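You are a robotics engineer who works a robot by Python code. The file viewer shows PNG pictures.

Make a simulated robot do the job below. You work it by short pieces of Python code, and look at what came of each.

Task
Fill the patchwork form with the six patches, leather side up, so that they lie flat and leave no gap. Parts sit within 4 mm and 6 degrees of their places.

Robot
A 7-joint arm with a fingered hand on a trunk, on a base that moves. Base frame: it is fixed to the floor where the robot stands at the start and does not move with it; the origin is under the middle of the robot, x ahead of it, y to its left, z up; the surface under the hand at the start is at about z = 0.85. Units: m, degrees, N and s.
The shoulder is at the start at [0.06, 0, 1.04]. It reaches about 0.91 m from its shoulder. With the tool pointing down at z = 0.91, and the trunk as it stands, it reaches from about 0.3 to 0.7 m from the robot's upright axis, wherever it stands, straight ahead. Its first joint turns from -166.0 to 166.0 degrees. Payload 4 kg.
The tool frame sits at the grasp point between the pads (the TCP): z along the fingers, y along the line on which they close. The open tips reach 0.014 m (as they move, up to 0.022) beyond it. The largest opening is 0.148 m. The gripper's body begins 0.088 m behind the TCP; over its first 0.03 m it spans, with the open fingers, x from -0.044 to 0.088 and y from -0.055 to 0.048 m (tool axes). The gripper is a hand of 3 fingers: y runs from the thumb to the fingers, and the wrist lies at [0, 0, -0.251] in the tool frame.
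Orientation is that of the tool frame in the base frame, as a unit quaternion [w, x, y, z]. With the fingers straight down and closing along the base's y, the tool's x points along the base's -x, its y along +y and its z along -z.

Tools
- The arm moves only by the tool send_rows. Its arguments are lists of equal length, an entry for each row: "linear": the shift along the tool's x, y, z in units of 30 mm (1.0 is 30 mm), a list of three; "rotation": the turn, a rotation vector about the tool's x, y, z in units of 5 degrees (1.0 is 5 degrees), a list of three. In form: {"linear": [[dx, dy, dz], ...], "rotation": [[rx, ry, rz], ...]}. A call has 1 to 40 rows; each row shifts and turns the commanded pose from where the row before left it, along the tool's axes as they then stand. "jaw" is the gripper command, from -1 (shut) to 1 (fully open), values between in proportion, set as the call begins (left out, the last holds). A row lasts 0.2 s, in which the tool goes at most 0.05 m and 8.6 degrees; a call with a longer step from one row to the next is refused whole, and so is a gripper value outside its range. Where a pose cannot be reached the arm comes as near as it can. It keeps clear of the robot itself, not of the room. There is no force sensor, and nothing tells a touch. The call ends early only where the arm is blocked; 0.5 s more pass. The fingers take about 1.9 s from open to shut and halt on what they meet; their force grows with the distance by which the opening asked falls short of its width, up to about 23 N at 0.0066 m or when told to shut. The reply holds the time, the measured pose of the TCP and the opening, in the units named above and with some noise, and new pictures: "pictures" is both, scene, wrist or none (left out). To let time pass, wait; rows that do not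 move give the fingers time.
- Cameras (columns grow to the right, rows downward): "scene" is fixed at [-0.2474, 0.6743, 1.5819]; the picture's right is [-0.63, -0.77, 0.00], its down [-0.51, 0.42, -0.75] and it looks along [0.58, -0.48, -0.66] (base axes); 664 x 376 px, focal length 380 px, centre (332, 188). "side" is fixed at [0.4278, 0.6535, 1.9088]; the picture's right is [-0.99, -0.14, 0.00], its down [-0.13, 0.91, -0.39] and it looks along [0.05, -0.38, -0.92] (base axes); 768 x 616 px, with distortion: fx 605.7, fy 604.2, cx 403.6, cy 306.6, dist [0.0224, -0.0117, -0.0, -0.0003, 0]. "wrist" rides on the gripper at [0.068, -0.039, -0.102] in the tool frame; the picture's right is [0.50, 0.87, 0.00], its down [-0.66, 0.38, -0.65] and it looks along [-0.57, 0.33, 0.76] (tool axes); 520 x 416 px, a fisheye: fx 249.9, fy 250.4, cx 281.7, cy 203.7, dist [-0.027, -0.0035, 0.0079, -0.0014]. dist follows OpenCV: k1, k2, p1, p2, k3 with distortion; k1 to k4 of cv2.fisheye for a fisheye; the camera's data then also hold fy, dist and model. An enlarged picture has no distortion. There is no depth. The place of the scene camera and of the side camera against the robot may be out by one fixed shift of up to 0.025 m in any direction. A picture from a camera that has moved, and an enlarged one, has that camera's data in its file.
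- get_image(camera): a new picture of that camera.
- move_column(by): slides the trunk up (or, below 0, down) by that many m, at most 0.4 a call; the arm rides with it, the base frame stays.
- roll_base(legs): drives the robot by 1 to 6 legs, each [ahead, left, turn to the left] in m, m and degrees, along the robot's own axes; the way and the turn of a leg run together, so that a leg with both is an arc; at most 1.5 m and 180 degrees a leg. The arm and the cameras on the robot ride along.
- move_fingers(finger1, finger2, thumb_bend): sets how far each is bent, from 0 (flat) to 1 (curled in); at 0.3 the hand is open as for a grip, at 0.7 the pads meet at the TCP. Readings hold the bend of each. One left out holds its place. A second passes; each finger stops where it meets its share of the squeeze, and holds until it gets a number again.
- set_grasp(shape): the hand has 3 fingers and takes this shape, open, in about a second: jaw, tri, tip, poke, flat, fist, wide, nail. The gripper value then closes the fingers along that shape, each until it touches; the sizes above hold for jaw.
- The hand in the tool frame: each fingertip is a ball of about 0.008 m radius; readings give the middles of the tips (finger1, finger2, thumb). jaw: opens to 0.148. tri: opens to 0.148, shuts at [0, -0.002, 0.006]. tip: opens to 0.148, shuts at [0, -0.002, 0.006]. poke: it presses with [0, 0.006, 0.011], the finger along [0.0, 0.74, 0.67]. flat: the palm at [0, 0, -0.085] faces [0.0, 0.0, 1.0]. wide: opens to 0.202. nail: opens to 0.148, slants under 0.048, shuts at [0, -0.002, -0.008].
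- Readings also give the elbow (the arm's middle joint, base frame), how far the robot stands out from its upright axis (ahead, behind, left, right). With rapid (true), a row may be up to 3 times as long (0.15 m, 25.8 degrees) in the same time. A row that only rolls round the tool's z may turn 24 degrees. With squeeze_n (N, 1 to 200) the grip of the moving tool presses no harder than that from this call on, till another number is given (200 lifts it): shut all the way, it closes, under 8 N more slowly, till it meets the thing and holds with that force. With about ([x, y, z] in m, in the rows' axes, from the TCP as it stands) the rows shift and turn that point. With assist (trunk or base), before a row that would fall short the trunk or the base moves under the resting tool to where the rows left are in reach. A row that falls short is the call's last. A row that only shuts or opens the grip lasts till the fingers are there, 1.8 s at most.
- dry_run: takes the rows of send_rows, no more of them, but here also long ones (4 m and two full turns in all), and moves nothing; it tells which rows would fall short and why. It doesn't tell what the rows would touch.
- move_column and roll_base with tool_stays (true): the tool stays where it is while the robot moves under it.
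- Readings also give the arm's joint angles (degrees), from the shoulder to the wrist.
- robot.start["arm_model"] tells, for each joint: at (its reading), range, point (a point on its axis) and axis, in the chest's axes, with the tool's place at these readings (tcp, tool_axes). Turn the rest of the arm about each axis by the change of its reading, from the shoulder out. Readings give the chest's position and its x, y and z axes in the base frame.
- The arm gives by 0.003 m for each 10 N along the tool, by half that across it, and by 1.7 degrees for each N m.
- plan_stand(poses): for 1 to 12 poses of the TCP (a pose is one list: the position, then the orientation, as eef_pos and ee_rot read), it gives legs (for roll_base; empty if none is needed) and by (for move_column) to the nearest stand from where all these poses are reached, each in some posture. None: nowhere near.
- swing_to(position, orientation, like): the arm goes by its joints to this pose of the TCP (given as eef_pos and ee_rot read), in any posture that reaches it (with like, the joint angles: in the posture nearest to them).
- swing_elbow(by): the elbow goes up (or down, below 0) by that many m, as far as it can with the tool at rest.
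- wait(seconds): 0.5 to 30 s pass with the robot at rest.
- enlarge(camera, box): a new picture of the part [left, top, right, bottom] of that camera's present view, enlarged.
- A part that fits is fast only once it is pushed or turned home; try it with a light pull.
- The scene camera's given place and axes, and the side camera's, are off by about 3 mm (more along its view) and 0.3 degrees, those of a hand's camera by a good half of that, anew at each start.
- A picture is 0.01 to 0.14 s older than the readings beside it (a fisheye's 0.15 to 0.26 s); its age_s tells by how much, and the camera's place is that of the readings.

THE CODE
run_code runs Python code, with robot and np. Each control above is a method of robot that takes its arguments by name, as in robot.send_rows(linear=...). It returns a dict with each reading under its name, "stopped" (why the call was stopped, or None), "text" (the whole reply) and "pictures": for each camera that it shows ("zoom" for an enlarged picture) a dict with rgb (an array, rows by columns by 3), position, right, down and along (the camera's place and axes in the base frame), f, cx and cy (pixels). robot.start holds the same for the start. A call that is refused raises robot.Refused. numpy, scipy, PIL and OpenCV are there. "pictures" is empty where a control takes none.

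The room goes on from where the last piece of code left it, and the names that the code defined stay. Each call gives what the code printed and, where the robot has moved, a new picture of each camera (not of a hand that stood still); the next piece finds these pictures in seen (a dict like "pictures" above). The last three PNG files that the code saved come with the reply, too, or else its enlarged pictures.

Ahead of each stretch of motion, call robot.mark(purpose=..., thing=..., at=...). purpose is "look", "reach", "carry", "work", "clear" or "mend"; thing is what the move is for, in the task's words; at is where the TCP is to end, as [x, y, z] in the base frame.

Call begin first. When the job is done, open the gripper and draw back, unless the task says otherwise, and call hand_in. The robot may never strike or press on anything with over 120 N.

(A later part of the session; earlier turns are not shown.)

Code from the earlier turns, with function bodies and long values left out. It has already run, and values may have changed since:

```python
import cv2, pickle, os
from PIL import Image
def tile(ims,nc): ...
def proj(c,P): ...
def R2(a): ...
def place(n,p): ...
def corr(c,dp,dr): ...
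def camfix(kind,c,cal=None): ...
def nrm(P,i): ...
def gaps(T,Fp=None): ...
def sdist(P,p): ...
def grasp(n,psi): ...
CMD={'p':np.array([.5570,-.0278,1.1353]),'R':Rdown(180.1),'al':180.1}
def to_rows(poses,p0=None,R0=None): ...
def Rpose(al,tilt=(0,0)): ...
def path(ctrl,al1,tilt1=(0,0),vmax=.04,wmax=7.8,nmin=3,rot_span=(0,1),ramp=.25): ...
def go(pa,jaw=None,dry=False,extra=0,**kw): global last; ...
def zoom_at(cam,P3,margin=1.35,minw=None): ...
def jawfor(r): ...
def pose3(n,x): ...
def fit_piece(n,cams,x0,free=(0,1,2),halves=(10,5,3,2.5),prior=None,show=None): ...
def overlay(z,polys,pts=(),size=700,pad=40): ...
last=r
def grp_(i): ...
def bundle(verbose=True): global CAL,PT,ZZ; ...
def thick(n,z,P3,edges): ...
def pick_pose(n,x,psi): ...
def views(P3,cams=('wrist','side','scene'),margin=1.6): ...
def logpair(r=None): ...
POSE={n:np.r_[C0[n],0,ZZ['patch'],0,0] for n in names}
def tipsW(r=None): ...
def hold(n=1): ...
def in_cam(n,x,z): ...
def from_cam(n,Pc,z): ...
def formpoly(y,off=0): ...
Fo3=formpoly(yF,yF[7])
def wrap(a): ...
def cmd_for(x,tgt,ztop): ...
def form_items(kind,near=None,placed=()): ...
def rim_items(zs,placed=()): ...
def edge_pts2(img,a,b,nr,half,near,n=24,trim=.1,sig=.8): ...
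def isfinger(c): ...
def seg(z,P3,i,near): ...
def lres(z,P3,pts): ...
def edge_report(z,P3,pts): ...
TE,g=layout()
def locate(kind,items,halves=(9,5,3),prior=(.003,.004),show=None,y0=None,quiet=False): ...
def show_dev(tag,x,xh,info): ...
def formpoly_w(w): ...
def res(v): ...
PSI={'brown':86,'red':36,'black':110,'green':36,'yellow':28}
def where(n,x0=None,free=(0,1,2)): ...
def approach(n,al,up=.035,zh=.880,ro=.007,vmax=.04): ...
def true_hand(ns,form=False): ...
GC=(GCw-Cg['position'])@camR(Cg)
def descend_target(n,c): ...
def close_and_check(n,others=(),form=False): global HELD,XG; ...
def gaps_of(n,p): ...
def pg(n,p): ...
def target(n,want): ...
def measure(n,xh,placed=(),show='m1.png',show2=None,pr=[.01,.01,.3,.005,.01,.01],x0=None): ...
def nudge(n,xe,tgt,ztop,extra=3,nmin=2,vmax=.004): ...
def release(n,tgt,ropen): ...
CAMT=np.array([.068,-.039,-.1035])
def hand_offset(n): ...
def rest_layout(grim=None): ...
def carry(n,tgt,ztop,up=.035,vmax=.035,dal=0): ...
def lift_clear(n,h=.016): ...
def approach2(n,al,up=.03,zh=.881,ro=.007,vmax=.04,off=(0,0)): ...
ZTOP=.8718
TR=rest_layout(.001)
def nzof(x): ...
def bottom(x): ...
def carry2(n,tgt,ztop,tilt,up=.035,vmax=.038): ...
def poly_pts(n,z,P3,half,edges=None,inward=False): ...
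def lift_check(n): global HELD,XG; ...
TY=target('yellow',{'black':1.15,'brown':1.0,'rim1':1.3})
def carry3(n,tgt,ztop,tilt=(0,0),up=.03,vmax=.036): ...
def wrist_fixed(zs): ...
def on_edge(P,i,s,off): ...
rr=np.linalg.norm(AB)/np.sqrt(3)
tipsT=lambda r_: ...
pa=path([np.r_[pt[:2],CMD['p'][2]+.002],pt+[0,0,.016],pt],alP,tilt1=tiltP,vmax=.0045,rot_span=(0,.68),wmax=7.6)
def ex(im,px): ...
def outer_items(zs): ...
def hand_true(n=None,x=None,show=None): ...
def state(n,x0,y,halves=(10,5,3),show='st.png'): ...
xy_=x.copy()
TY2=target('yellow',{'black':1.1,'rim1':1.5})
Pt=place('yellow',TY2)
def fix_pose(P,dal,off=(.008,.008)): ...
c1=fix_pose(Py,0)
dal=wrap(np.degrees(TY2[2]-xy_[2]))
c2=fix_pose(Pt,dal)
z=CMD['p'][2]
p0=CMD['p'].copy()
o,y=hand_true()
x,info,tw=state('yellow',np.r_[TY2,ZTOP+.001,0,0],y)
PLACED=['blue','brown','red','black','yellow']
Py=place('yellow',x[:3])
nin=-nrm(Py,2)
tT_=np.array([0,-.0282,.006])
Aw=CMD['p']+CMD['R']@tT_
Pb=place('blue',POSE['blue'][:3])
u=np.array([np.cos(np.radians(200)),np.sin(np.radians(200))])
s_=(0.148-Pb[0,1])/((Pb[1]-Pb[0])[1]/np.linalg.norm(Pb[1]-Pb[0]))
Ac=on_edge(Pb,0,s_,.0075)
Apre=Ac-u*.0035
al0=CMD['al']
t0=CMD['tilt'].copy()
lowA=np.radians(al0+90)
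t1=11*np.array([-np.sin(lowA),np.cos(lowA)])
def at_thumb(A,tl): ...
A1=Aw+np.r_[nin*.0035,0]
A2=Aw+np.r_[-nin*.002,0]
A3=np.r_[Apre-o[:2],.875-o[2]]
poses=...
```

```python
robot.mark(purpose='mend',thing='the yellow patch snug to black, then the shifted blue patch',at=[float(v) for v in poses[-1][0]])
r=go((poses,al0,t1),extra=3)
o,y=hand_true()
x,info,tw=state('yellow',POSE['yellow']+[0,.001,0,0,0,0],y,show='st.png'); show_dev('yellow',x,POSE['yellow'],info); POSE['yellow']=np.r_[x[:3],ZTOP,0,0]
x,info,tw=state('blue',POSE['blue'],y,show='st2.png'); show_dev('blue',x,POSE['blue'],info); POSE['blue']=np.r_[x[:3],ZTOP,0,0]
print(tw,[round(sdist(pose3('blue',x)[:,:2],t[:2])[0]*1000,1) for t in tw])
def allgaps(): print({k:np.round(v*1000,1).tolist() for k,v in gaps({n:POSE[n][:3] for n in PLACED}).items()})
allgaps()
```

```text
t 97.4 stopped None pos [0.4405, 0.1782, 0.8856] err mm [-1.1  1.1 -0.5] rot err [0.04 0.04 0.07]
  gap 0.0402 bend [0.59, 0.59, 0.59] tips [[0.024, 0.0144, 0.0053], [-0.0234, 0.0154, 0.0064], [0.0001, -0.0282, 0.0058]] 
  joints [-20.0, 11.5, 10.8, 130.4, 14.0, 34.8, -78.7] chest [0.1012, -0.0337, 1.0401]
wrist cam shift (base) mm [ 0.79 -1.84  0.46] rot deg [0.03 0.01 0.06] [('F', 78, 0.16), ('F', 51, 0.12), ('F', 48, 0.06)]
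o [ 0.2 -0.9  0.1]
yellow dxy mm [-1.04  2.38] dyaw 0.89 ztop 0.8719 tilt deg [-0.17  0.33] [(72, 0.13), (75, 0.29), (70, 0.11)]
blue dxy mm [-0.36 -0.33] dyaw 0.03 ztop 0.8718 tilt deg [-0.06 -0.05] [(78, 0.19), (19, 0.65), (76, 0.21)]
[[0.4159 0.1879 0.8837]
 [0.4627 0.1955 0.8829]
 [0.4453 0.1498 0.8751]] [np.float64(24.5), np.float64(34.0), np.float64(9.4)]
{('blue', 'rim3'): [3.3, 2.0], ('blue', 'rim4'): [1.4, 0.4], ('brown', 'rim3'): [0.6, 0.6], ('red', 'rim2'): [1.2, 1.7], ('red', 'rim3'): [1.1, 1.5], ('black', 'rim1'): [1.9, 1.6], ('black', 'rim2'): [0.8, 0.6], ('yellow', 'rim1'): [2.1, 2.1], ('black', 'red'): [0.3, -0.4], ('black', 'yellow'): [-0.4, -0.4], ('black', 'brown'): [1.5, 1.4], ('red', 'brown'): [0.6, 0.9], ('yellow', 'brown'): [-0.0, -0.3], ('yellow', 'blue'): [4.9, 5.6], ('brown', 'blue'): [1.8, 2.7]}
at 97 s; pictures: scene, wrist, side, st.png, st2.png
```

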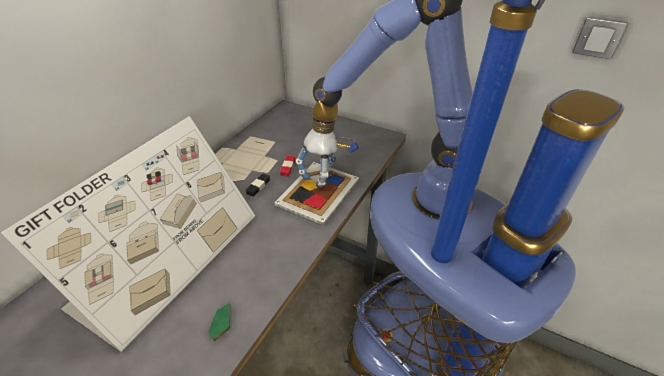

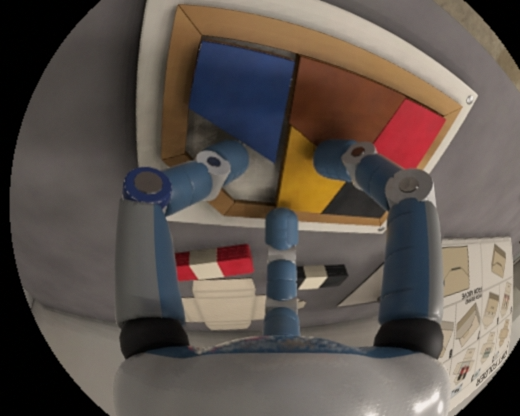

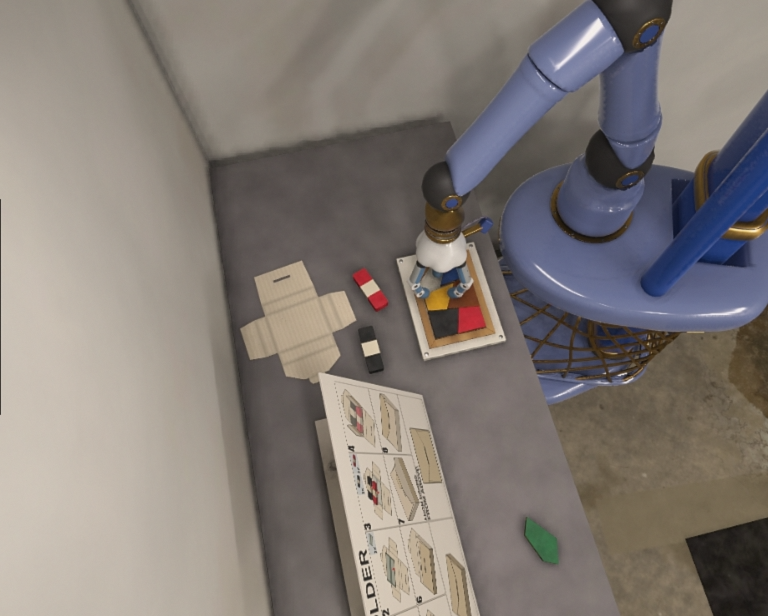

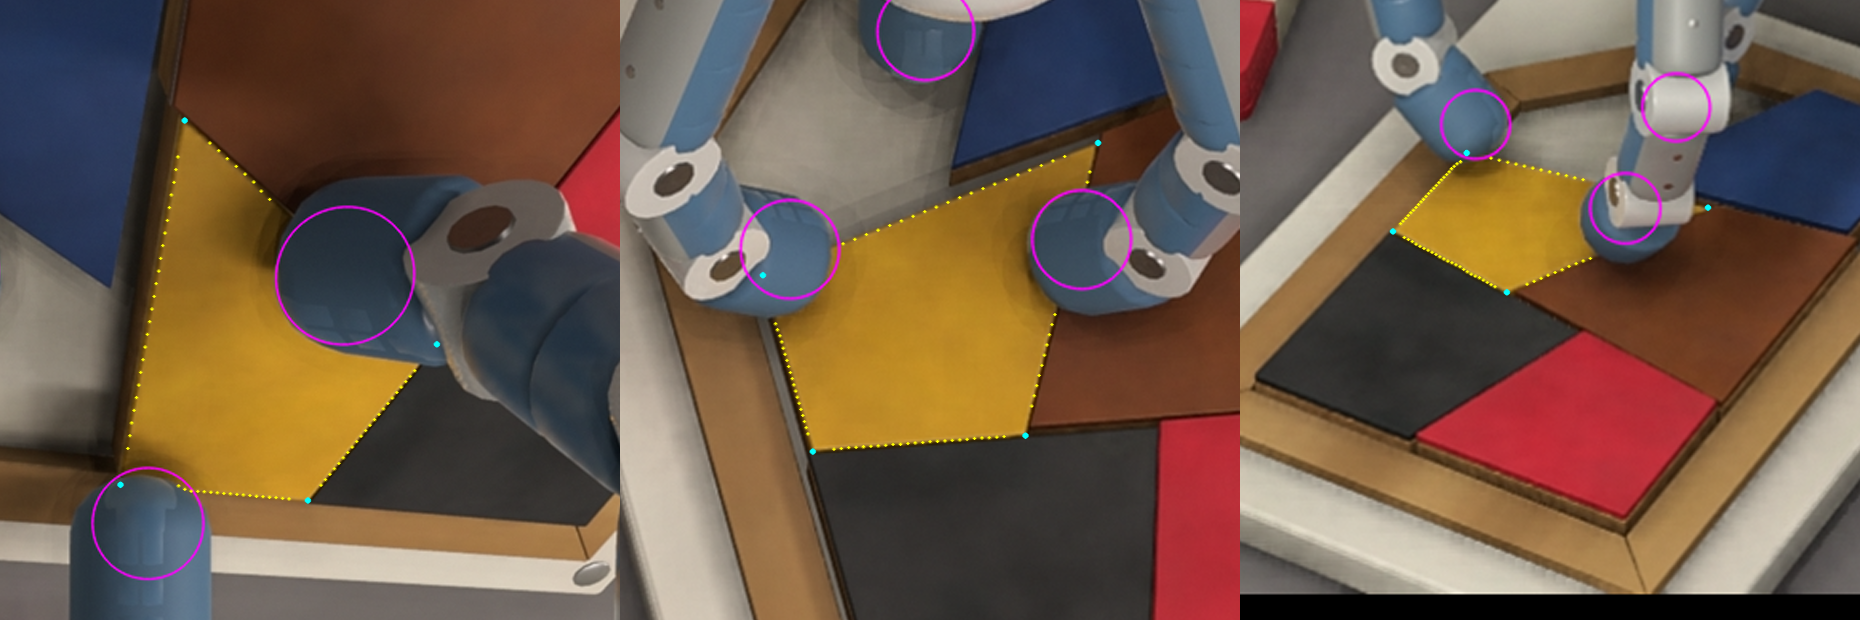

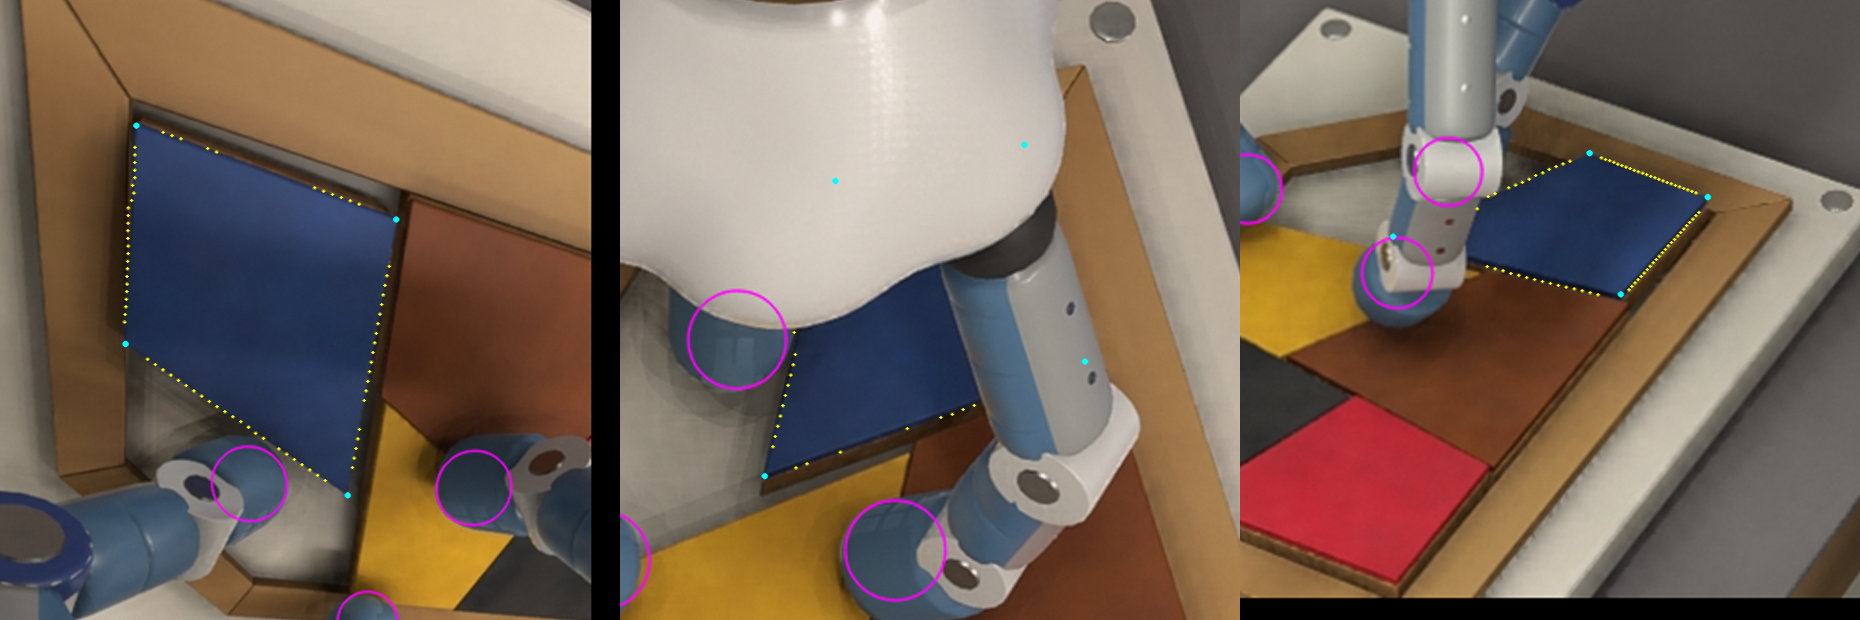

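```python
u=np.array([np.cos(np.radians(184)),np.sin(np.radians(184)),0]); p0=CMD['p'].copy()
robot.mark(purpose='mend',thing='the blue patch, back to its rim',at=[float(v) for v in p0+u*.0032])
r=go(([(p0+u*d,CMD['R']) for d in(.0012,.0023,.0032)],CMD['al'],CMD['tilt']),extra=3)
o,y=hand_true()
x,info,tw=state('blue',POSE['blue']+[-.002,0,.02,0,0,0],y,show='st2.png'); show_dev('blue',x,POSE['blue'],info); POSE['blue']=np.r_[x[:3],ZTOP,0,0]
print(tw,[round(sdist(pose3('blue',x)[:,:2],t[:2])[0]*1000,1) for t in tw]); allgaps()
for n in PLACED: print(n,np.round((POSE[n][:2]-TE[n][:2])*1000,1),round(wrap(np.degrees(POSE[n][2]-TE[n][2])),1))
```

```text
t 98.7 stopped None pos [0.4383, 0.1756, 0.887] err mm [-0.1 -1.3  0.9] rot err [-0.07  0.04  0.07]
  gap 0.0402 bend [0.59, 0.59, 0.59] tips [[0.024, 0.0144, 0.0053], [-0.0234, 0.0154, 0.0064], [0.0001, -0.0282, 0.0058]] 
  joints [-20.0, 11.1, 10.9, 131.0, 14.2, 34.7, -78.8] chest [0.1012, -0.0337, 1.0401]
wrist cam shift (base) mm [ 0.31 -3.31  0.82] rot deg [0.04 0.03 0.05] [('F', 77, 0.11), ('F', 51, 0.11), ('F', 51, 0.09)]
o [ 0.7 -1.6  0.5]
blue dxy mm [0.02 0.04] dyaw 0.00 ztop 0.8718 tilt deg [ 0.   -0.08] [(85, 0.18), (16, 0.59), (73, 0.26)]
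[[0.4132 0.187  0.8842]
 [0.46   0.1947 0.8833]
 [0.4426 0.1489 0.8756]] [np.float64(25.1), np.float64(31.4), np.float64(6.9)]
{('blue', 'rim3'): [3.4, 2.0], ('blue', 'rim4'): [1.4, 0.4], ('brown', 'rim3'): [0.6, 0.6], ('red', 'rim2'): [1.2, 1.7], ('red', 'rim3'): [1.1, 1.5], ('black', 'rim1'): [1.9, 1.6], ('black', 'rim2'): [0.8, 0.6], ('yellow', 'rim1'): [2.1, 2.1], ('black', 'red'): [0.3, -0.4], ('black', 'yellow'): [-0.4, -0.4], ('black', 'brown'): [1.5, 1.4], ('red', 'brown'): [0.6, 0.9], ('yellow', 'brown'): [-0.0, -0.3], ('yellow', 'blue'): [4.9, 5.6], ('brown', 'blue'): [1.8, 2.7]}
blue [1.6 0. ] -2.0
brown [-0.7  0.1] 0.1
red [ 0.3 -0.2] 0.5
black [-0.9  0.3] -0.2
yellow [-1.8  1.7] -0.3
at 99 s; pictures: scene, wrist, side, st2.png
```

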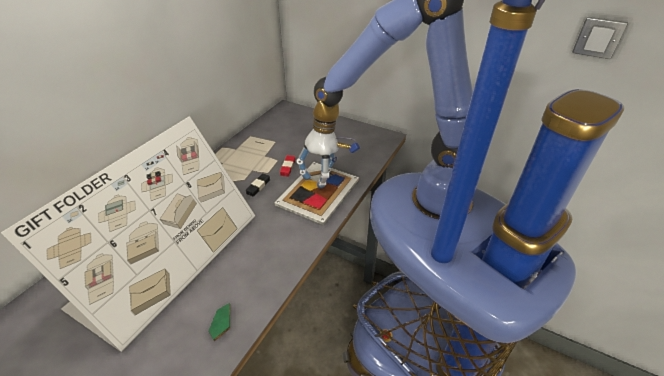

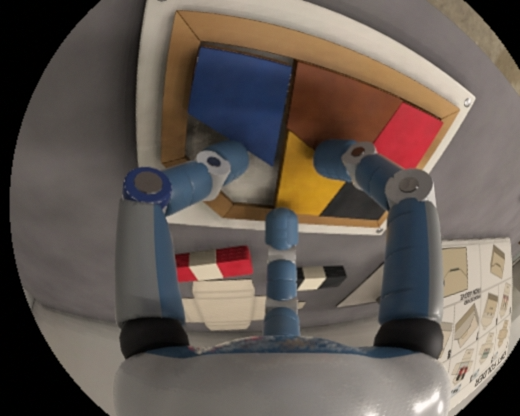

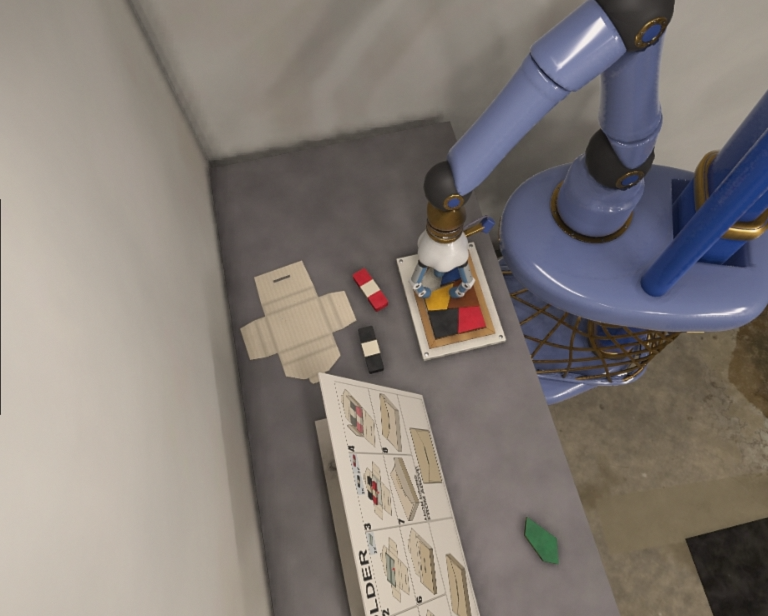

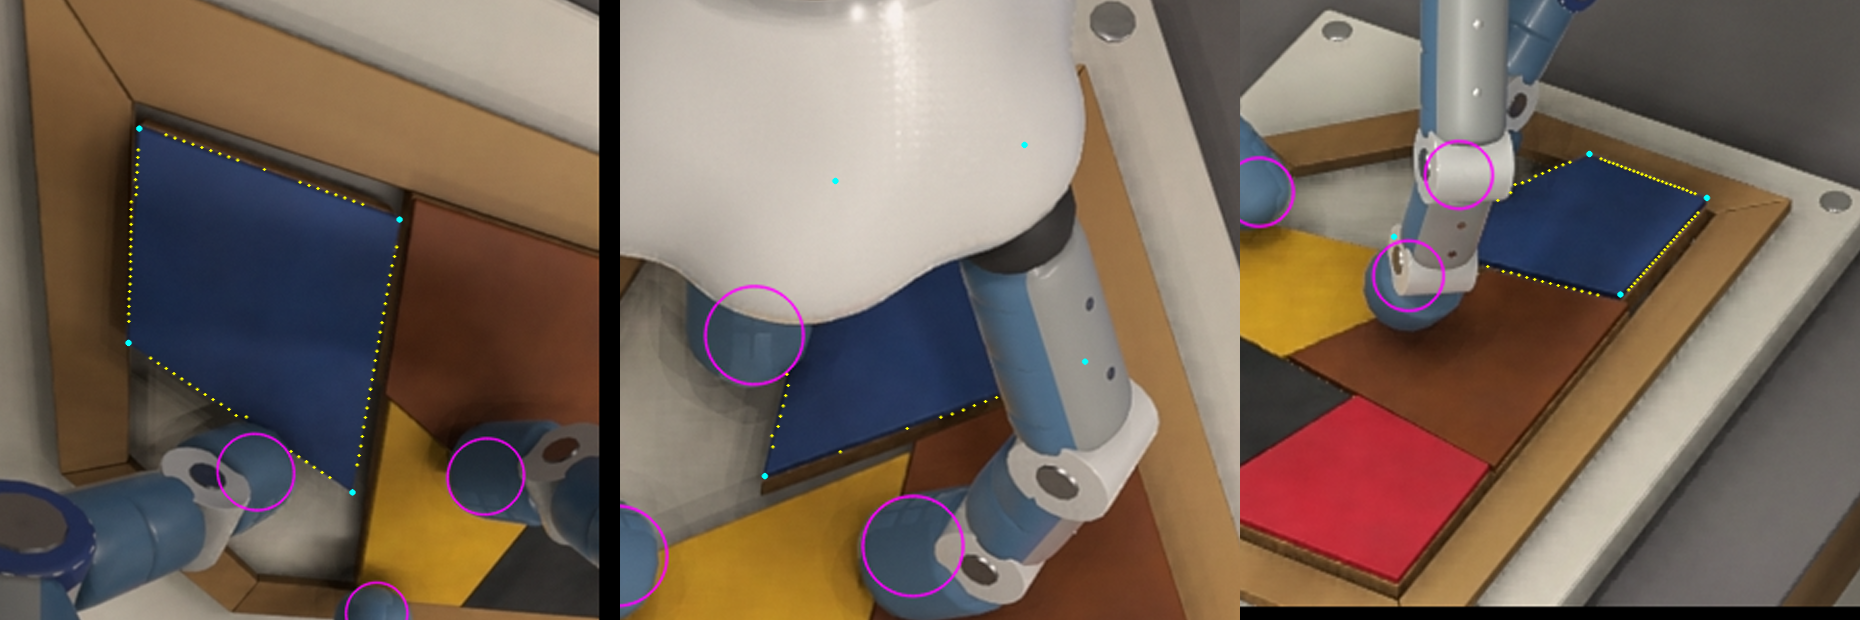

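```python
u=np.array([np.cos(np.radians(182)),np.sin(np.radians(182)),0]); p0=CMD['p'].copy()
robot.mark(purpose='mend',thing='the blue patch, back to its rim',at=[float(v) for v in p0+u*.0024])
r=go(([(p0+u*d+[0,0,-.0003],CMD['R']) for d in(.0012,.0024)],CMD['al'],CMD['tilt']),extra=3)
o,y=hand_true()
x,info,tw=state('blue',POSE['blue']+[-.002,0,.02,0,0,0],y,show='st2.png'); show_dev('blue',x,POSE['blue'],info); POSE['blue']=np.r_[x[:3],ZTOP,0,0]
print(tw,[round(sdist(pose3('blue',x)[:,:2],t[:2])[0]*1000,1) for t in tw]); allgaps()
TGr=target('green',{'rim0':1.8,'rim1':1.7,'rim4':1.8,'blue':1.0})
```

```text
t 99.8 stopped None pos [0.436, 0.1771, 0.886] err mm [0.  0.3 0.2] rot err [-0.07  0.04  0.07]
  gap 0.0402 bend [0.59, 0.59, 0.59] tips [[0.024, 0.0144, 0.0053], [-0.0234, 0.0154, 0.0064], [0.0001, -0.0282, 0.0058]] 
  joints [-20.0, 10.9, 11.0, 131.3, 14.3, 34.5, -78.7] chest [0.1012, -0.0337, 1.0401]
wrist cam shift (base) mm [ 0.98 -2.13 -0.95] rot deg [ 0.05 -0.02  0.04] [('F', 78, 0.1), ('F', 50, 0.12), ('F', 51, 0.09)]
o [ 1.1 -1.6  0.5]
blue dxy mm [-1.62 -0.1 ] dyaw 1.10 ztop 0.8719 tilt deg [0.31 0.24] [(85, 0.17), (18, 0.49), (70, 0.19)]
[[0.4113 0.1869 0.8838]
 [0.4581 0.1946 0.8829]
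 [0.4407 0.1488 0.8752]] [np.float64(24.8), np.float64(31.4), np.float64(6.8)]
{('blue', 'rim3'): [1.5, 0.9], ('blue', 'rim4'): [1.5, 1.0], ('brown', 'rim3'): [0.6, 0.6], ('red', 'rim2'): [1.2, 1.7], ('red', 'rim3'): [1.1, 1.5], ('black', 'rim1'): [1.9, 1.6], ('black', 'rim2'): [0.8, 0.6], ('yellow', 'rim1'): [2.1, 2.1], ('black', 'red'): [0.3, -0.4], ('black', 'yellow'): [-0.4, -0.4], ('black', 'brown'): [1.5, 1.4], ('red', 'brown'): [0.6, 0.9], ('yellow', 'brown'): [-0.0, -0.3], ('yellow', 'blue'): [3.9, 4.2], ('brown', 'blue'): [1.4, 1.8]}
   gaps {'rim0': [1.83, 1.64], 'rim1': [1.55, 1.37], 'rim4': [1.76, 1.66], 'yellow': [3.05, 2.97], 'blue': [0.31, 1.06]}
at 100 s; pictures: scene, wrist, side, st2.png
```

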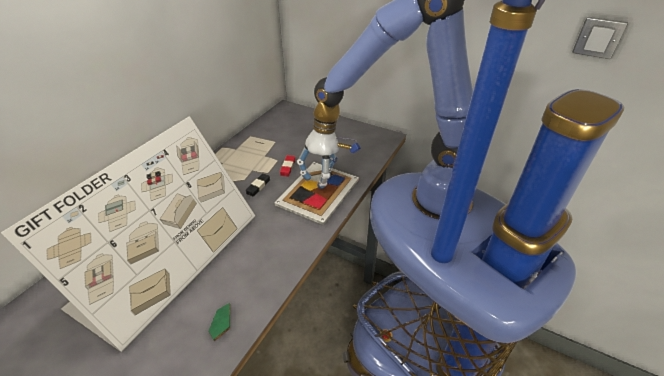

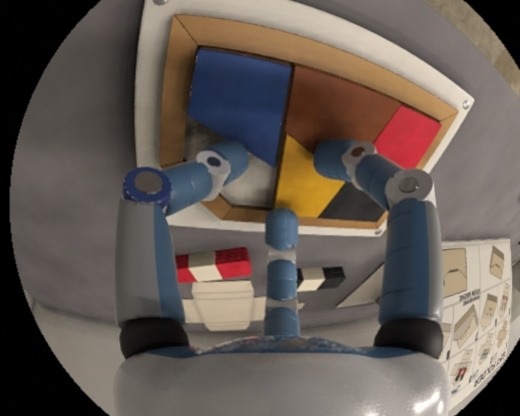

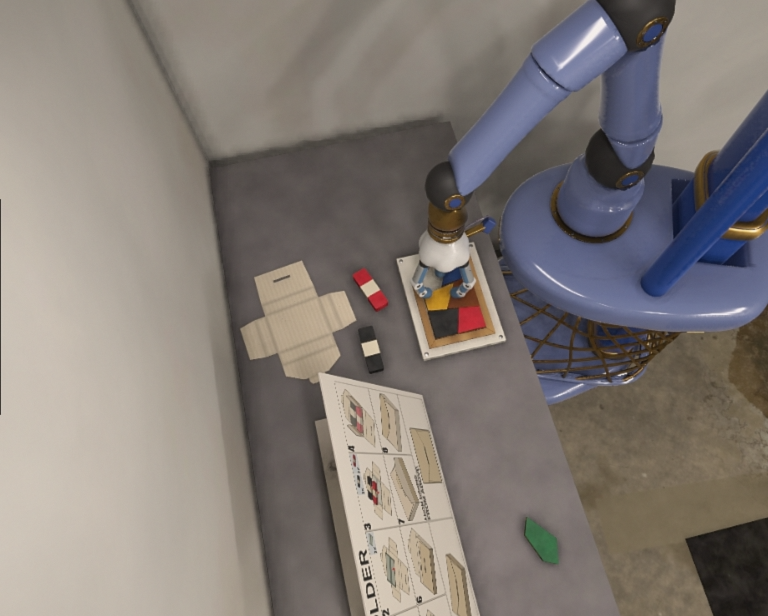

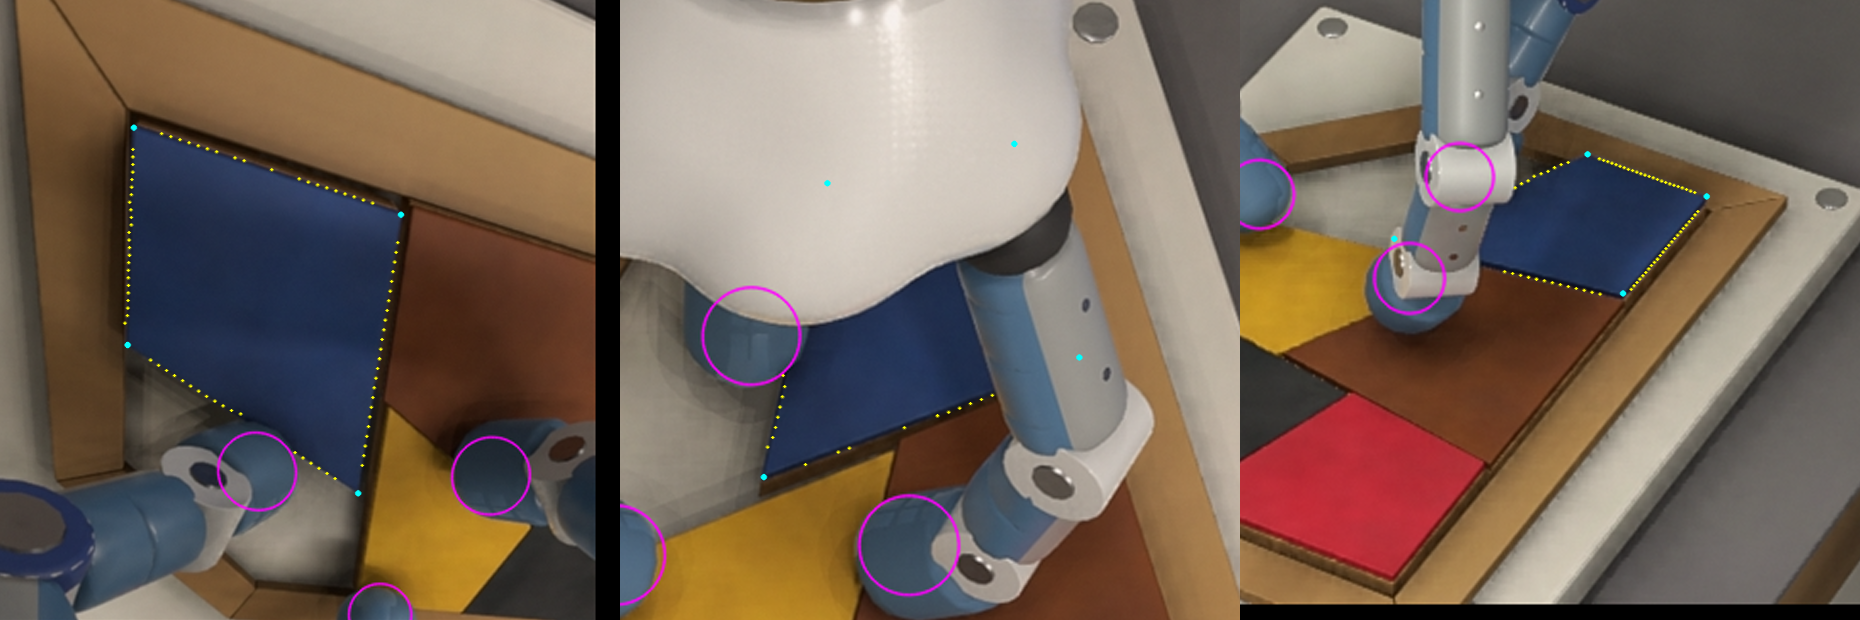

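```python
print(TGr, TE['green'], TR.get('green'), ZZ, GC)
print(np.round(pose3('green',POSE['green']),4))
print(np.round(pose3('green',np.r_[TGr[:3],ZTOP,0,0]),4))
p,g=pick_pose('green',POSE['green'],PSI['green']); print(p,g)
a=robot.get_image(camera='side')['pictures']['side']['rgb']; Image.fromarray(a).save('side.png')
```

```text
[ 0.4529  0.1565 -1.1798] [ 0.4533  0.1563 -1.1771] [ 0.4534  0.156  -1.1802] {'patch': np.float64(0.8596768509402105), 'rim': np.float64(0.8664932124457739), 'screw': np.float64(0.8630084963973662), 'placed': np.float64(0.872)} [-0.0016 -0.0124  0.1357]
[[0.2552 0.5867 0.8598]
 [0.2241 0.621  0.8598]
 [0.2002 0.6222 0.8598]
 [0.2047 0.5848 0.8598]
 [0.2538 0.5586 0.8598]]
[[0.4586 0.1287 0.8718]
 [0.4772 0.1711 0.8718]
 [0.4685 0.1934 0.8718]
 [0.4362 0.174  0.8718]
 [0.4324 0.1185 0.8718]]
[0.2202 0.5948] {'c': array([-0.0073,  0.0018]), 'r': np.float64(0.02713507860290848), 'edges': [0, 2, 3], 'margin': [np.float64(0.020037587117376757), np.float64(0.015355817475489668), np.float64(0.023903012703517565)], 'dev': [np.float64(6.9663950584465555), np.float64(31.521463000285685), np.float64(33.30157141385311)], 'fa': np.float64(8.131843061999298), 'Q': array([[ 0.0097,  0.0136],
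       [-0.0258,  0.0133],
       [-0.0011, -0.0194]]), 'tips': array([[ 0.0144,  0.0181],
       [-0.0323,  0.0124],
       [-0.004 , -0.0252]])}
at 100 s; pictures: side.png
```

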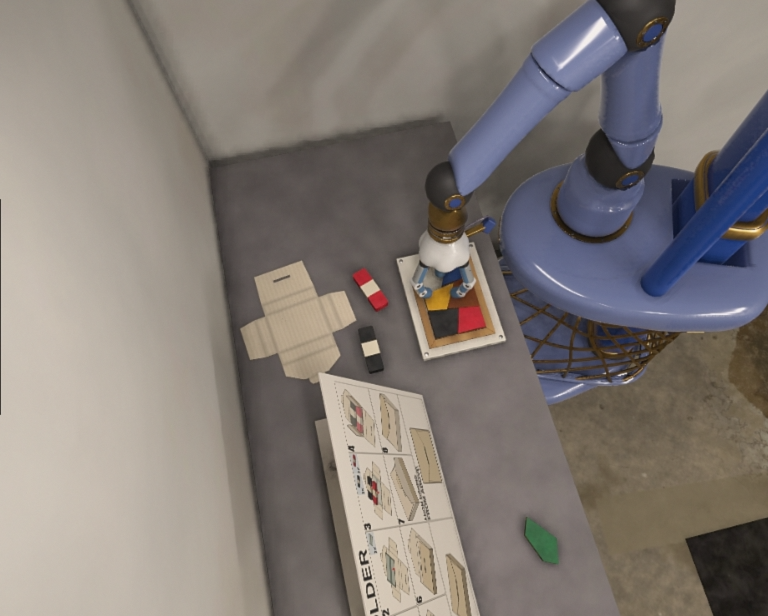

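```python
for ps in range(0,120,4):
    try:
        g=grasp('green',np.radians(ps))
        if g: print(ps,g['edges'],'r',round(g['r'],4),'c',np.round(g['c']*1000,1),'margin',np.round(np.array(g['margin'])*1000,1),'dev',np.round(g['dev']),'fa',round(g['fa'],1))
    except Exception as e: print(ps,e)
print(last['text'])
print(PSI)
```

```text
0 [0, 1, 3] r 0.0297 c [-6.7  9.2] margin [13.8  6.5  4.3] dev [44. 31.  4.] fa 21.4
4 [0, 1, 3] r 0.0295 c [-9.7 10.5] margin [18.6  1.8  3.1] dev [40. 35.  0.] fa 16.3
8 [0, 1, 3] r 0.0293 c [-12.2  11.5] margin [22.7 -2.3  2.4] dev [36. 18.  4.] fa 11.2
12 [0, 1, 3] r 0.029 c [-13.4  11.5] margin [20.9 -4.8  3.4] dev [32.  4.  8.] fa 13.6
16 [0, 1, 3] r 0.0286 c [-13.7  10.8] margin [19.2 -6.2  5.4] dev [28. 25. 12.] fa 15.4
20 [0, 2, 3] r 0.0281 c [-13.    9.4] margin [18.7  0.1  8.4] dev [24. 49. 16.] fa 29.2
24 [0, 2, 3] r 0.0277 c [-11.6   7.5] margin [19.   3.8 12.2] dev [20. 45. 20.] fa 24.6
28 [0, 2, 3] r 0.0274 c [-10.2   5.7] margin [19.4  7.4 15.9] dev [16. 41. 24.] fa 19.6
32 [0, 2, 3] r 0.0272 c [-8.9  4. ] margin [19.7 11.  19.4] dev [12. 37. 28.] fa 14.6
36 [0, 2, 3] r 0.0271 c [-7.6  2.2] margin [20.  14.5 23. ] dev [ 8. 33. 32.] fa 9.4
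40 [0, 2, 3] r 0.0272 c [-6.3  0.4] margin [20.3 18.  26.6] dev [ 4. 29. 36.] fa 12.2
44 [0, 2, 3] r 0.0274 c [-5.  -1.4] margin [20.6 16.1 25.5] dev [ 0. 25. 40.] fa 17.4
48 [0, 2, 3] r 0.0278 c [-3.6 -3.2] margin [20.9 12.5 21.8] dev [ 4. 21. 44.] fa 22.5
52 [0, 2, 3] r 0.0283 c [-2.2 -5.1] margin [21.2  8.7 18. ] dev [ 8. 17. 48.] fa 27.4
56 [0, 2, 3] r 0.029 c [-0.8 -7. ] margin [21.5  4.8 14.1] dev [12. 13. 52.] fa 32.1
60 [0, 2, 3] r 0.0298 c [ 0.8 -9.1] margin [21.9  0.7  9.9] dev [16.  9. 56.] fa 36.7
64 [0, 3, 3] r 0.0285 c [ 10.4 -16.2] margin [14.   8.2 -1.8] dev [20. 60. 44.] fa 36.4
68 [0, 3, 3] r 0.0268 c [ 14.7 -17.6] margin [11.3 15.1 -5.8] dev [24. 56.  2.] fa 31.5
72 [0, 3, 3] r 0.0263 c [ 15.7 -16.7] margin [12.7 17.1 -6.5] dev [28. 52. 22.] fa 33.9
76 [0, 3, 4] r 0.0264 c [ 14.9 -14.7] margin [16.2 16.7  0.5] dev [32. 48. 43.] fa 36.0
80 [0, 3, 4] r 0.0268 c [ 13.4 -12.2] margin [20.9 15.2  4.2] dev [36. 44. 39.] fa 30.8
84 [0, 3, 4] r 0.0274 c [11.9 -9.5] margin [20.6 13.7  7.9] dev [40. 40. 35.] fa 25.5
88 [0, 3, 4] r 0.0281 c [10.3 -6.8] margin [15.5 12.1 11.9] dev [44. 36. 31.] fa 20.2
92 [0, 3, 4] r 0.029 c [ 8.6 -3.8] margin [10.2 10.4 12.1] dev [48. 32. 27.] fa 20.8
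96 [0, 3, 4] r 0.0302 c [ 6.7 -0.7] margin [4.4 8.6 7.6] dev [52. 28. 23.] fa 25.9
100 [0, 3, 4] r 0.0314 c [4.9 2.5] margin [-1.4  7.   2.8] dev [44. 24. 19.] fa 16.9
104 [0, 3, 0] r 0.0315 c [4.1 3.9] margin [-4.2  7.6 -4.1] dev [20. 20. 20.] fa 5.7
108 [1, 3, 0] r 0.0311 c [2.8 4.9] margin [ 2.8  8.2 -1. ] dev [19. 16. 47.] fa 25.9
112 [1, 3, 0] r 0.0305 c [-0.4  6.4] margin [7.8 6.9 4. ] dev [23. 12. 52.] fa 31.1
116 [1, 3, 0] r 0.03 c [-3.6  7.8] margin [11.2  5.6  9. ] dev [27.  8. 48.] fa 26.3
t: 99.8
eef_pos: [0.436, 0.1771, 0.886]
ee_rot: [-0.007, -0.069, 0.993, 0.095]
finger_gap: 0.0402
shape: jaw
bend: [0.59, 0.59, 0.59]
fingertips: [[0.024, 0.0144, 0.0053], [-0.0234, 0.0154, 0.0064], [0.0001, -0.0282, 0.0058]]
joint angles: [-20.0, 10.9, 11.0, 131.3, 14.3, 34.5, -78.7]
elbow: [0.2531, 0.0073, 1.3667]
joints allow a turn about the tool's z of: [300.0, -170.0]
trunk travel left (down, up): [-0.475, 0.115]
robot x, y, heading: [0.1004, -0.0369, 0.2]
stands out: [0.396, 0.333, 0.342, 0.298]
chest position: [0.1012, -0.0337, 1.0401]
chest axes: [[1.0, -0.0001, 0.0], [0.0001, 1.0, -0.0001], [0.0, 0.0001, 1.0]]
{'brown': 96, 'red': 36.5, 'black': 110, 'green': 37, 'yellow': 26}
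at 100 s; pictures: none, as the robot has not moved
```

```python
n='green'
POSE[n]=where(n)
x=POSE[n]; p,g=pick_pose(n,x,PSI[n]); al=187+np.degrees(x[2]); p0=CMD['p'].copy(); pt=np.r_[p+[-.0024,.0019],.881]
pa=path([p0+[.004,-.001,.04],p0+[0,0,.05]+.1*(pt-p0),pt+[0,0,.07],pt],al,vmax=.04,rot_span=(.08,.92),ramp=.25)
print(len(pa[0]),[np.round((q[0]-p0)*1000,1).tolist() for q in pa[0]])
lin,rot=to_rows(pa[0]); t=robot.dry_run(linear=lin,rotation=rot)['text']; print(t); assert t.startswith('every row')
jw=jawfor(g['r']+.007); print(pt,al,jw)
```

```text
green dxy mm [0.02 0.07] dyaw -0.03 ztop 0.8598 tilt deg [0. 0.] [(120, 0.15), (120, 0.31)]
17 [[0.3, 0.1, 4.6], [-1.7, 5.4, 17.1], [-10.7, 23.5, 28.2], [-25.4, 51.7, 35.6], [-43.5, 86.2, 40.5], [-61.9, 121.2, 43.3], [-80.3, 156.2, 44.9], [-98.7, 191.3, 45.4], [-117.1, 226.4, 44.9], [-135.5, 261.5, 43.4], [-153.8, 296.5, 40.8], [-172.0, 331.4, 36.6], [-189.9, 365.8, 30.1], [-204.4, 393.6, 21.3], [-213.9, 411.9, 10.7], [-217.8, 419.4, -0.2], [-218.2, 420.0, -4.8]]
every row is in reach
fingertips at the last pose, as now bent (base frame): [[0.193, 0.608, 0.875], [0.241, 0.612, 0.875], [0.221, 0.568, 0.875]]
[0.2178 0.5968 0.881 ] 185.20795039747537 -0.2936465242457167
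at 100 s; pictures: scene, wrist, side, 711_zoom.png, 713_zoom.png
```

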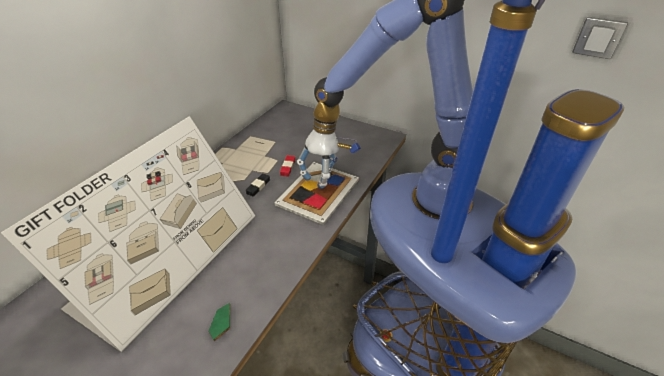

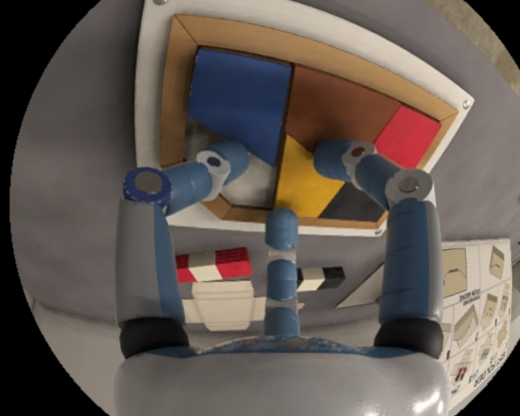

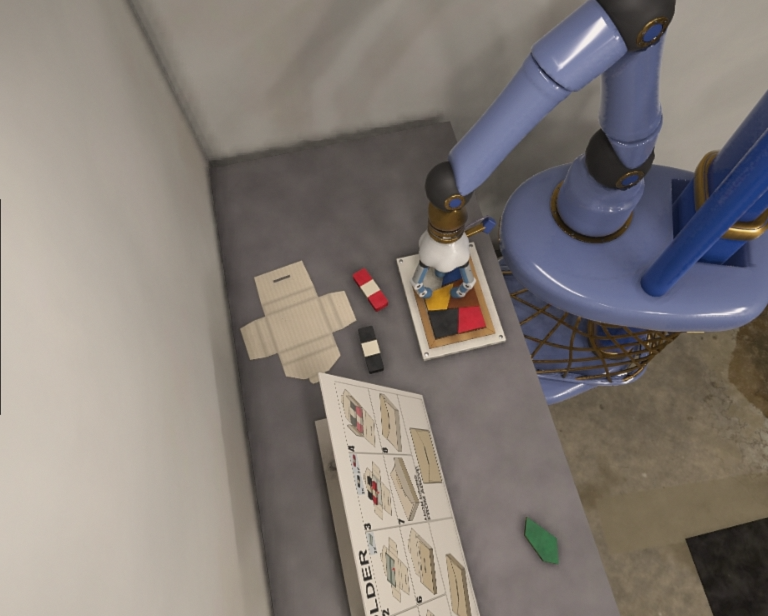

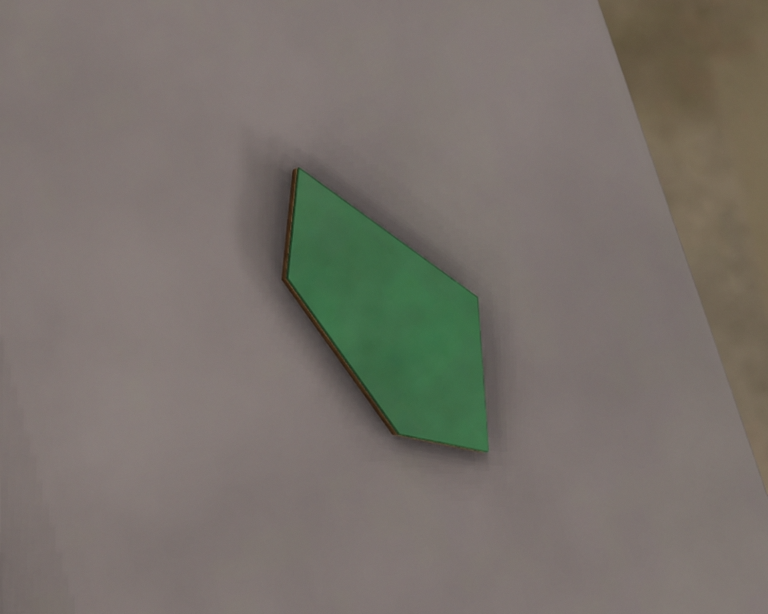

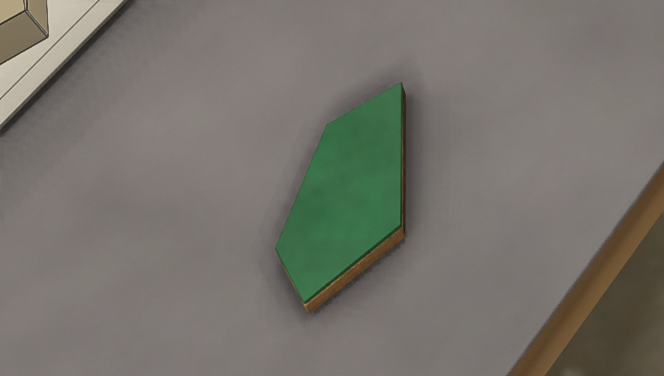

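```python
pa=path([p0+[.004,-.001,.035],p0+[.002,0,.06],pt+[0,0,.07],pt],al,vmax=.04,rot_span=(.08,.92),ramp=.25)
print([np.round((q[0]-p0)*1000,1).tolist() for q in pa[0][:4]])
lin,rot=to_rows(pa[0]); t=robot.dry_run(linear=lin,rotation=rot)['text']; assert t.startswith('every row')
robot.mark(purpose='reach',thing='the green patch',at=[float(pt[0]),float(pt[1]),0.8655])
r=go(pa,jaw=jw,extra=3)
POSE['green']=where('green')
c=true_hand(['green'])
dt=descend_target('green',c); print(dt)
for m in PLACED: where(m,free=range(6))
```

```text
[[0.5, -0.1, 4.7], [-0.4, 3.5, 18.0], [-9.0, 21.0, 30.5], [-23.6, 49.2, 38.6]]
t 103.9 stopped None pos [0.2188, 0.5967, 0.881] err mm [ 1.  -0.1  0. ] rot err [-0.11 -0.01  0.29]
  gap 0.0527 bend [0.56, 0.56, 0.56] tips [[0.0298, 0.0172, 0.0061], [-0.0301, 0.0173, 0.0066], [-0.0002, -0.0337, 0.0063]] 
  joints [-79.6, 61.3, 14.3, 43.1, -12.9, 76.8, -5.7] chest [0.1012, -0.0335, 1.0401]
green dxy mm [ 0.01 -0.06] dyaw -0.07 ztop 0.8598 tilt deg [0. 0.] [(42, 0.12), (58, 0.15)]
wrist cam shift (base) mm [ 0.76 -2.25  0.27] rot deg [-0.08 -0.22 -0.01] [('green', 97, 0.11)]
true cam in cmd frame [ 0.0662 -0.0416 -0.103 ]
needed move mm [ -1.1   1.5 -13.3]
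[0.2168 0.5983 0.8677]
blue dxy mm [ 0.21 -0.07] dyaw -0.44 ztop 0.8716 tilt deg [-0.25  0.33] [(88, 0.16), (95, 0.09)]
brown dxy mm [-0.55  0.34] dyaw -0.05 ztop 0.8721 tilt deg [ 0.28 -0.3 ] [(96, 0.24), (80, 0.21)]
red dxy mm [-0.04  0.04] dyaw 0.05 ztop 0.8717 tilt deg [0.52 0.14] [(96, 0.28), (96, 0.1)]
black dxy mm [-0.12  0.58] dyaw 0.22 ztop 0.8728 tilt deg [-0.34  1.58] [(96, 0.32), (96, 0.26)]
yellow dxy mm [ 0.16 -0.26] dyaw 0.10 ztop 0.8716 tilt deg [0.11 0.09] [(96, 0.18), (96, 0.08)]
at 104 s; pictures: scene, wrist, side, 739_zoom.png, 741_zoom.png, 743_zoom.png
```

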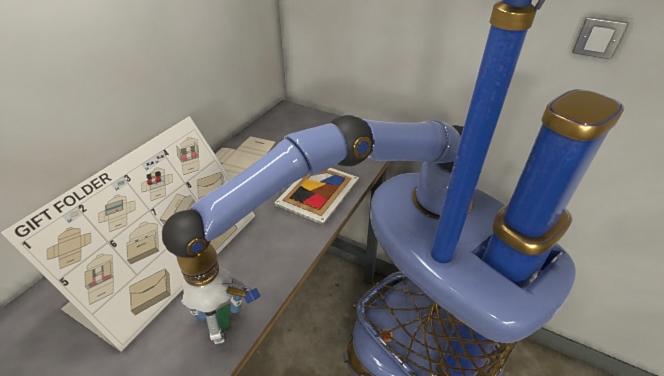

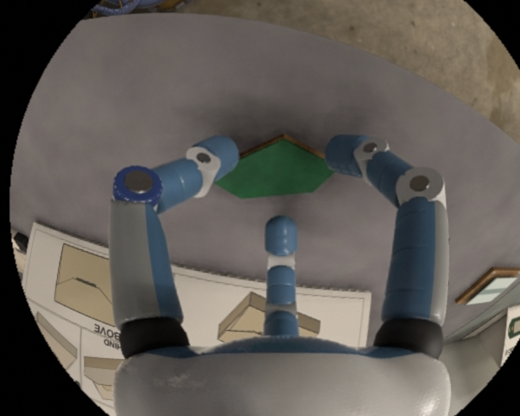

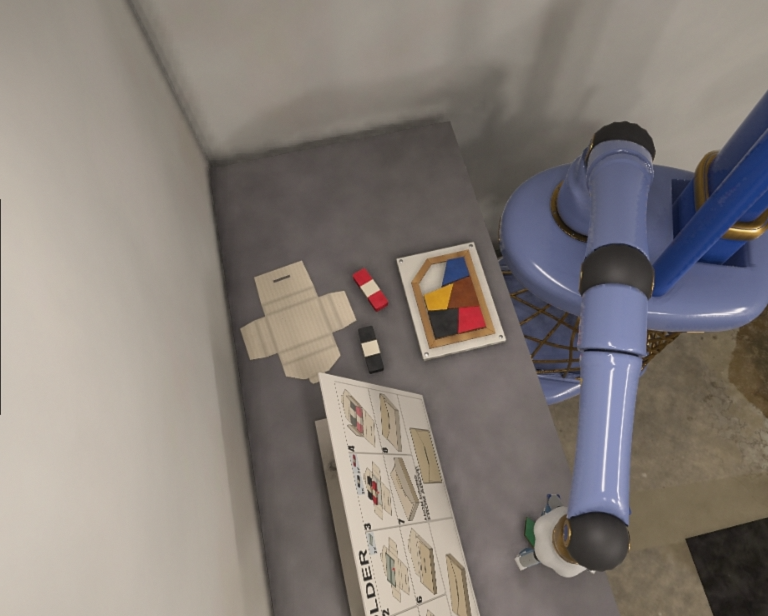

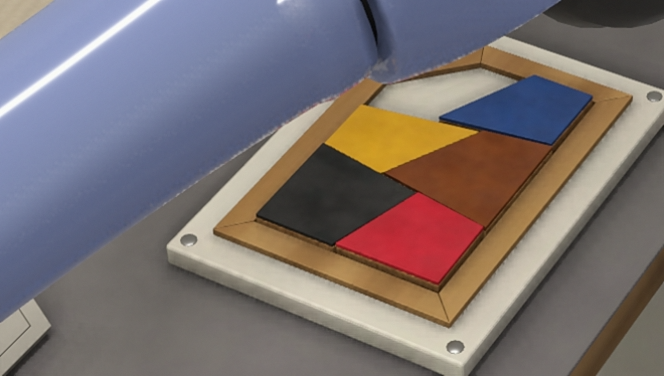

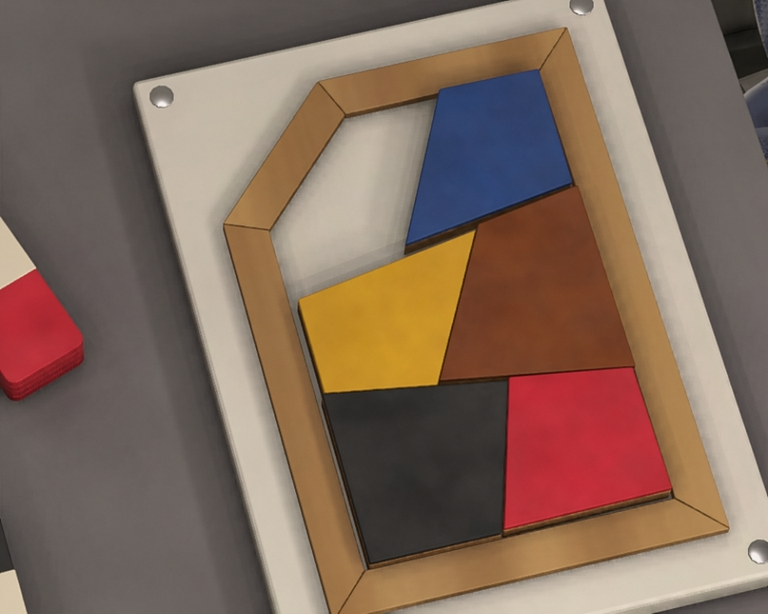

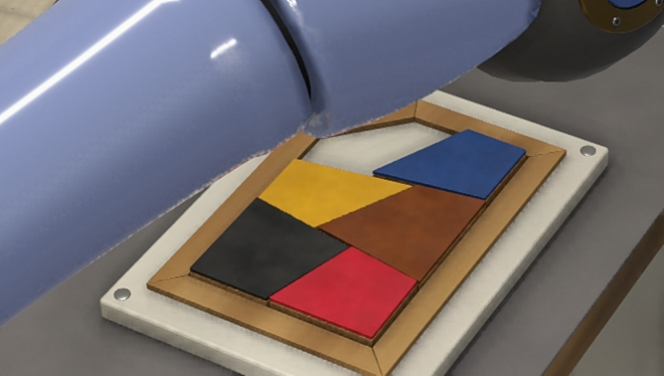

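```python
V=views(pose3('black',POSE['black']),cams=('side','scene'),margin=1.25)
fx=[camfix(c_,V[c_]) for c_ in V]
x,info,P_=fit_piece('black',fx,POSE['black'],free=range(6),prior=[.01,.01,.3,.005,.05,.05]); show_dev('black',x,POSE['black'],info)
for z,p in zip(fx,P_): print(edge_report(z,pose3('black',x),p))
for z,p in zip(fx,P_): print(edge_report(z,pose3('black',POSE['black']),p))
for c_ in V:
    im=V[c_]['rgb'].astype(float); im=(np.clip(im/255,0,1)**.6*255).astype(np.uint8)
    Image.fromarray(im).resize((im.shape[1]*3//2,im.shape[0]*3//2),Image.LANCZOS).save('b_%s.png'%c_)
Image.fromarray(tile([overlay(z,[pose3('black',POSE['black'])],p,size=700,pad=30) for z,p in zip(fx,P_)],2)).save('b_ov.png')
```

```text
black dxy mm [-0.12  0.58] dyaw 0.22 ztop 0.8728 tilt deg [-0.36  1.58] [(96, 0.3), (96, 0.26)]
{'e0n': (24, 0.09), 'e1': (24, 0.08), 'e2': (24, 0.02), 'e3n': (24, 0.07)}
{'e0n': (24, -0.52), 'e1n': (24, 0.1), 'e2': (24, 0.45), 'e3': (24, -0.04)}
{'e0n': (24, -0.18), 'e1': (24, -0.09), 'e2': (24, 0.19), 'e3n': (24, 0.08)}
{'e0n': (24, -0.29), 'e1n': (24, 1.16), 'e2': (24, 0.27), 'e3': (24, -0.31)}
at 104 s; pictures: b_side.png, b_scene.png, b_ov.png
```

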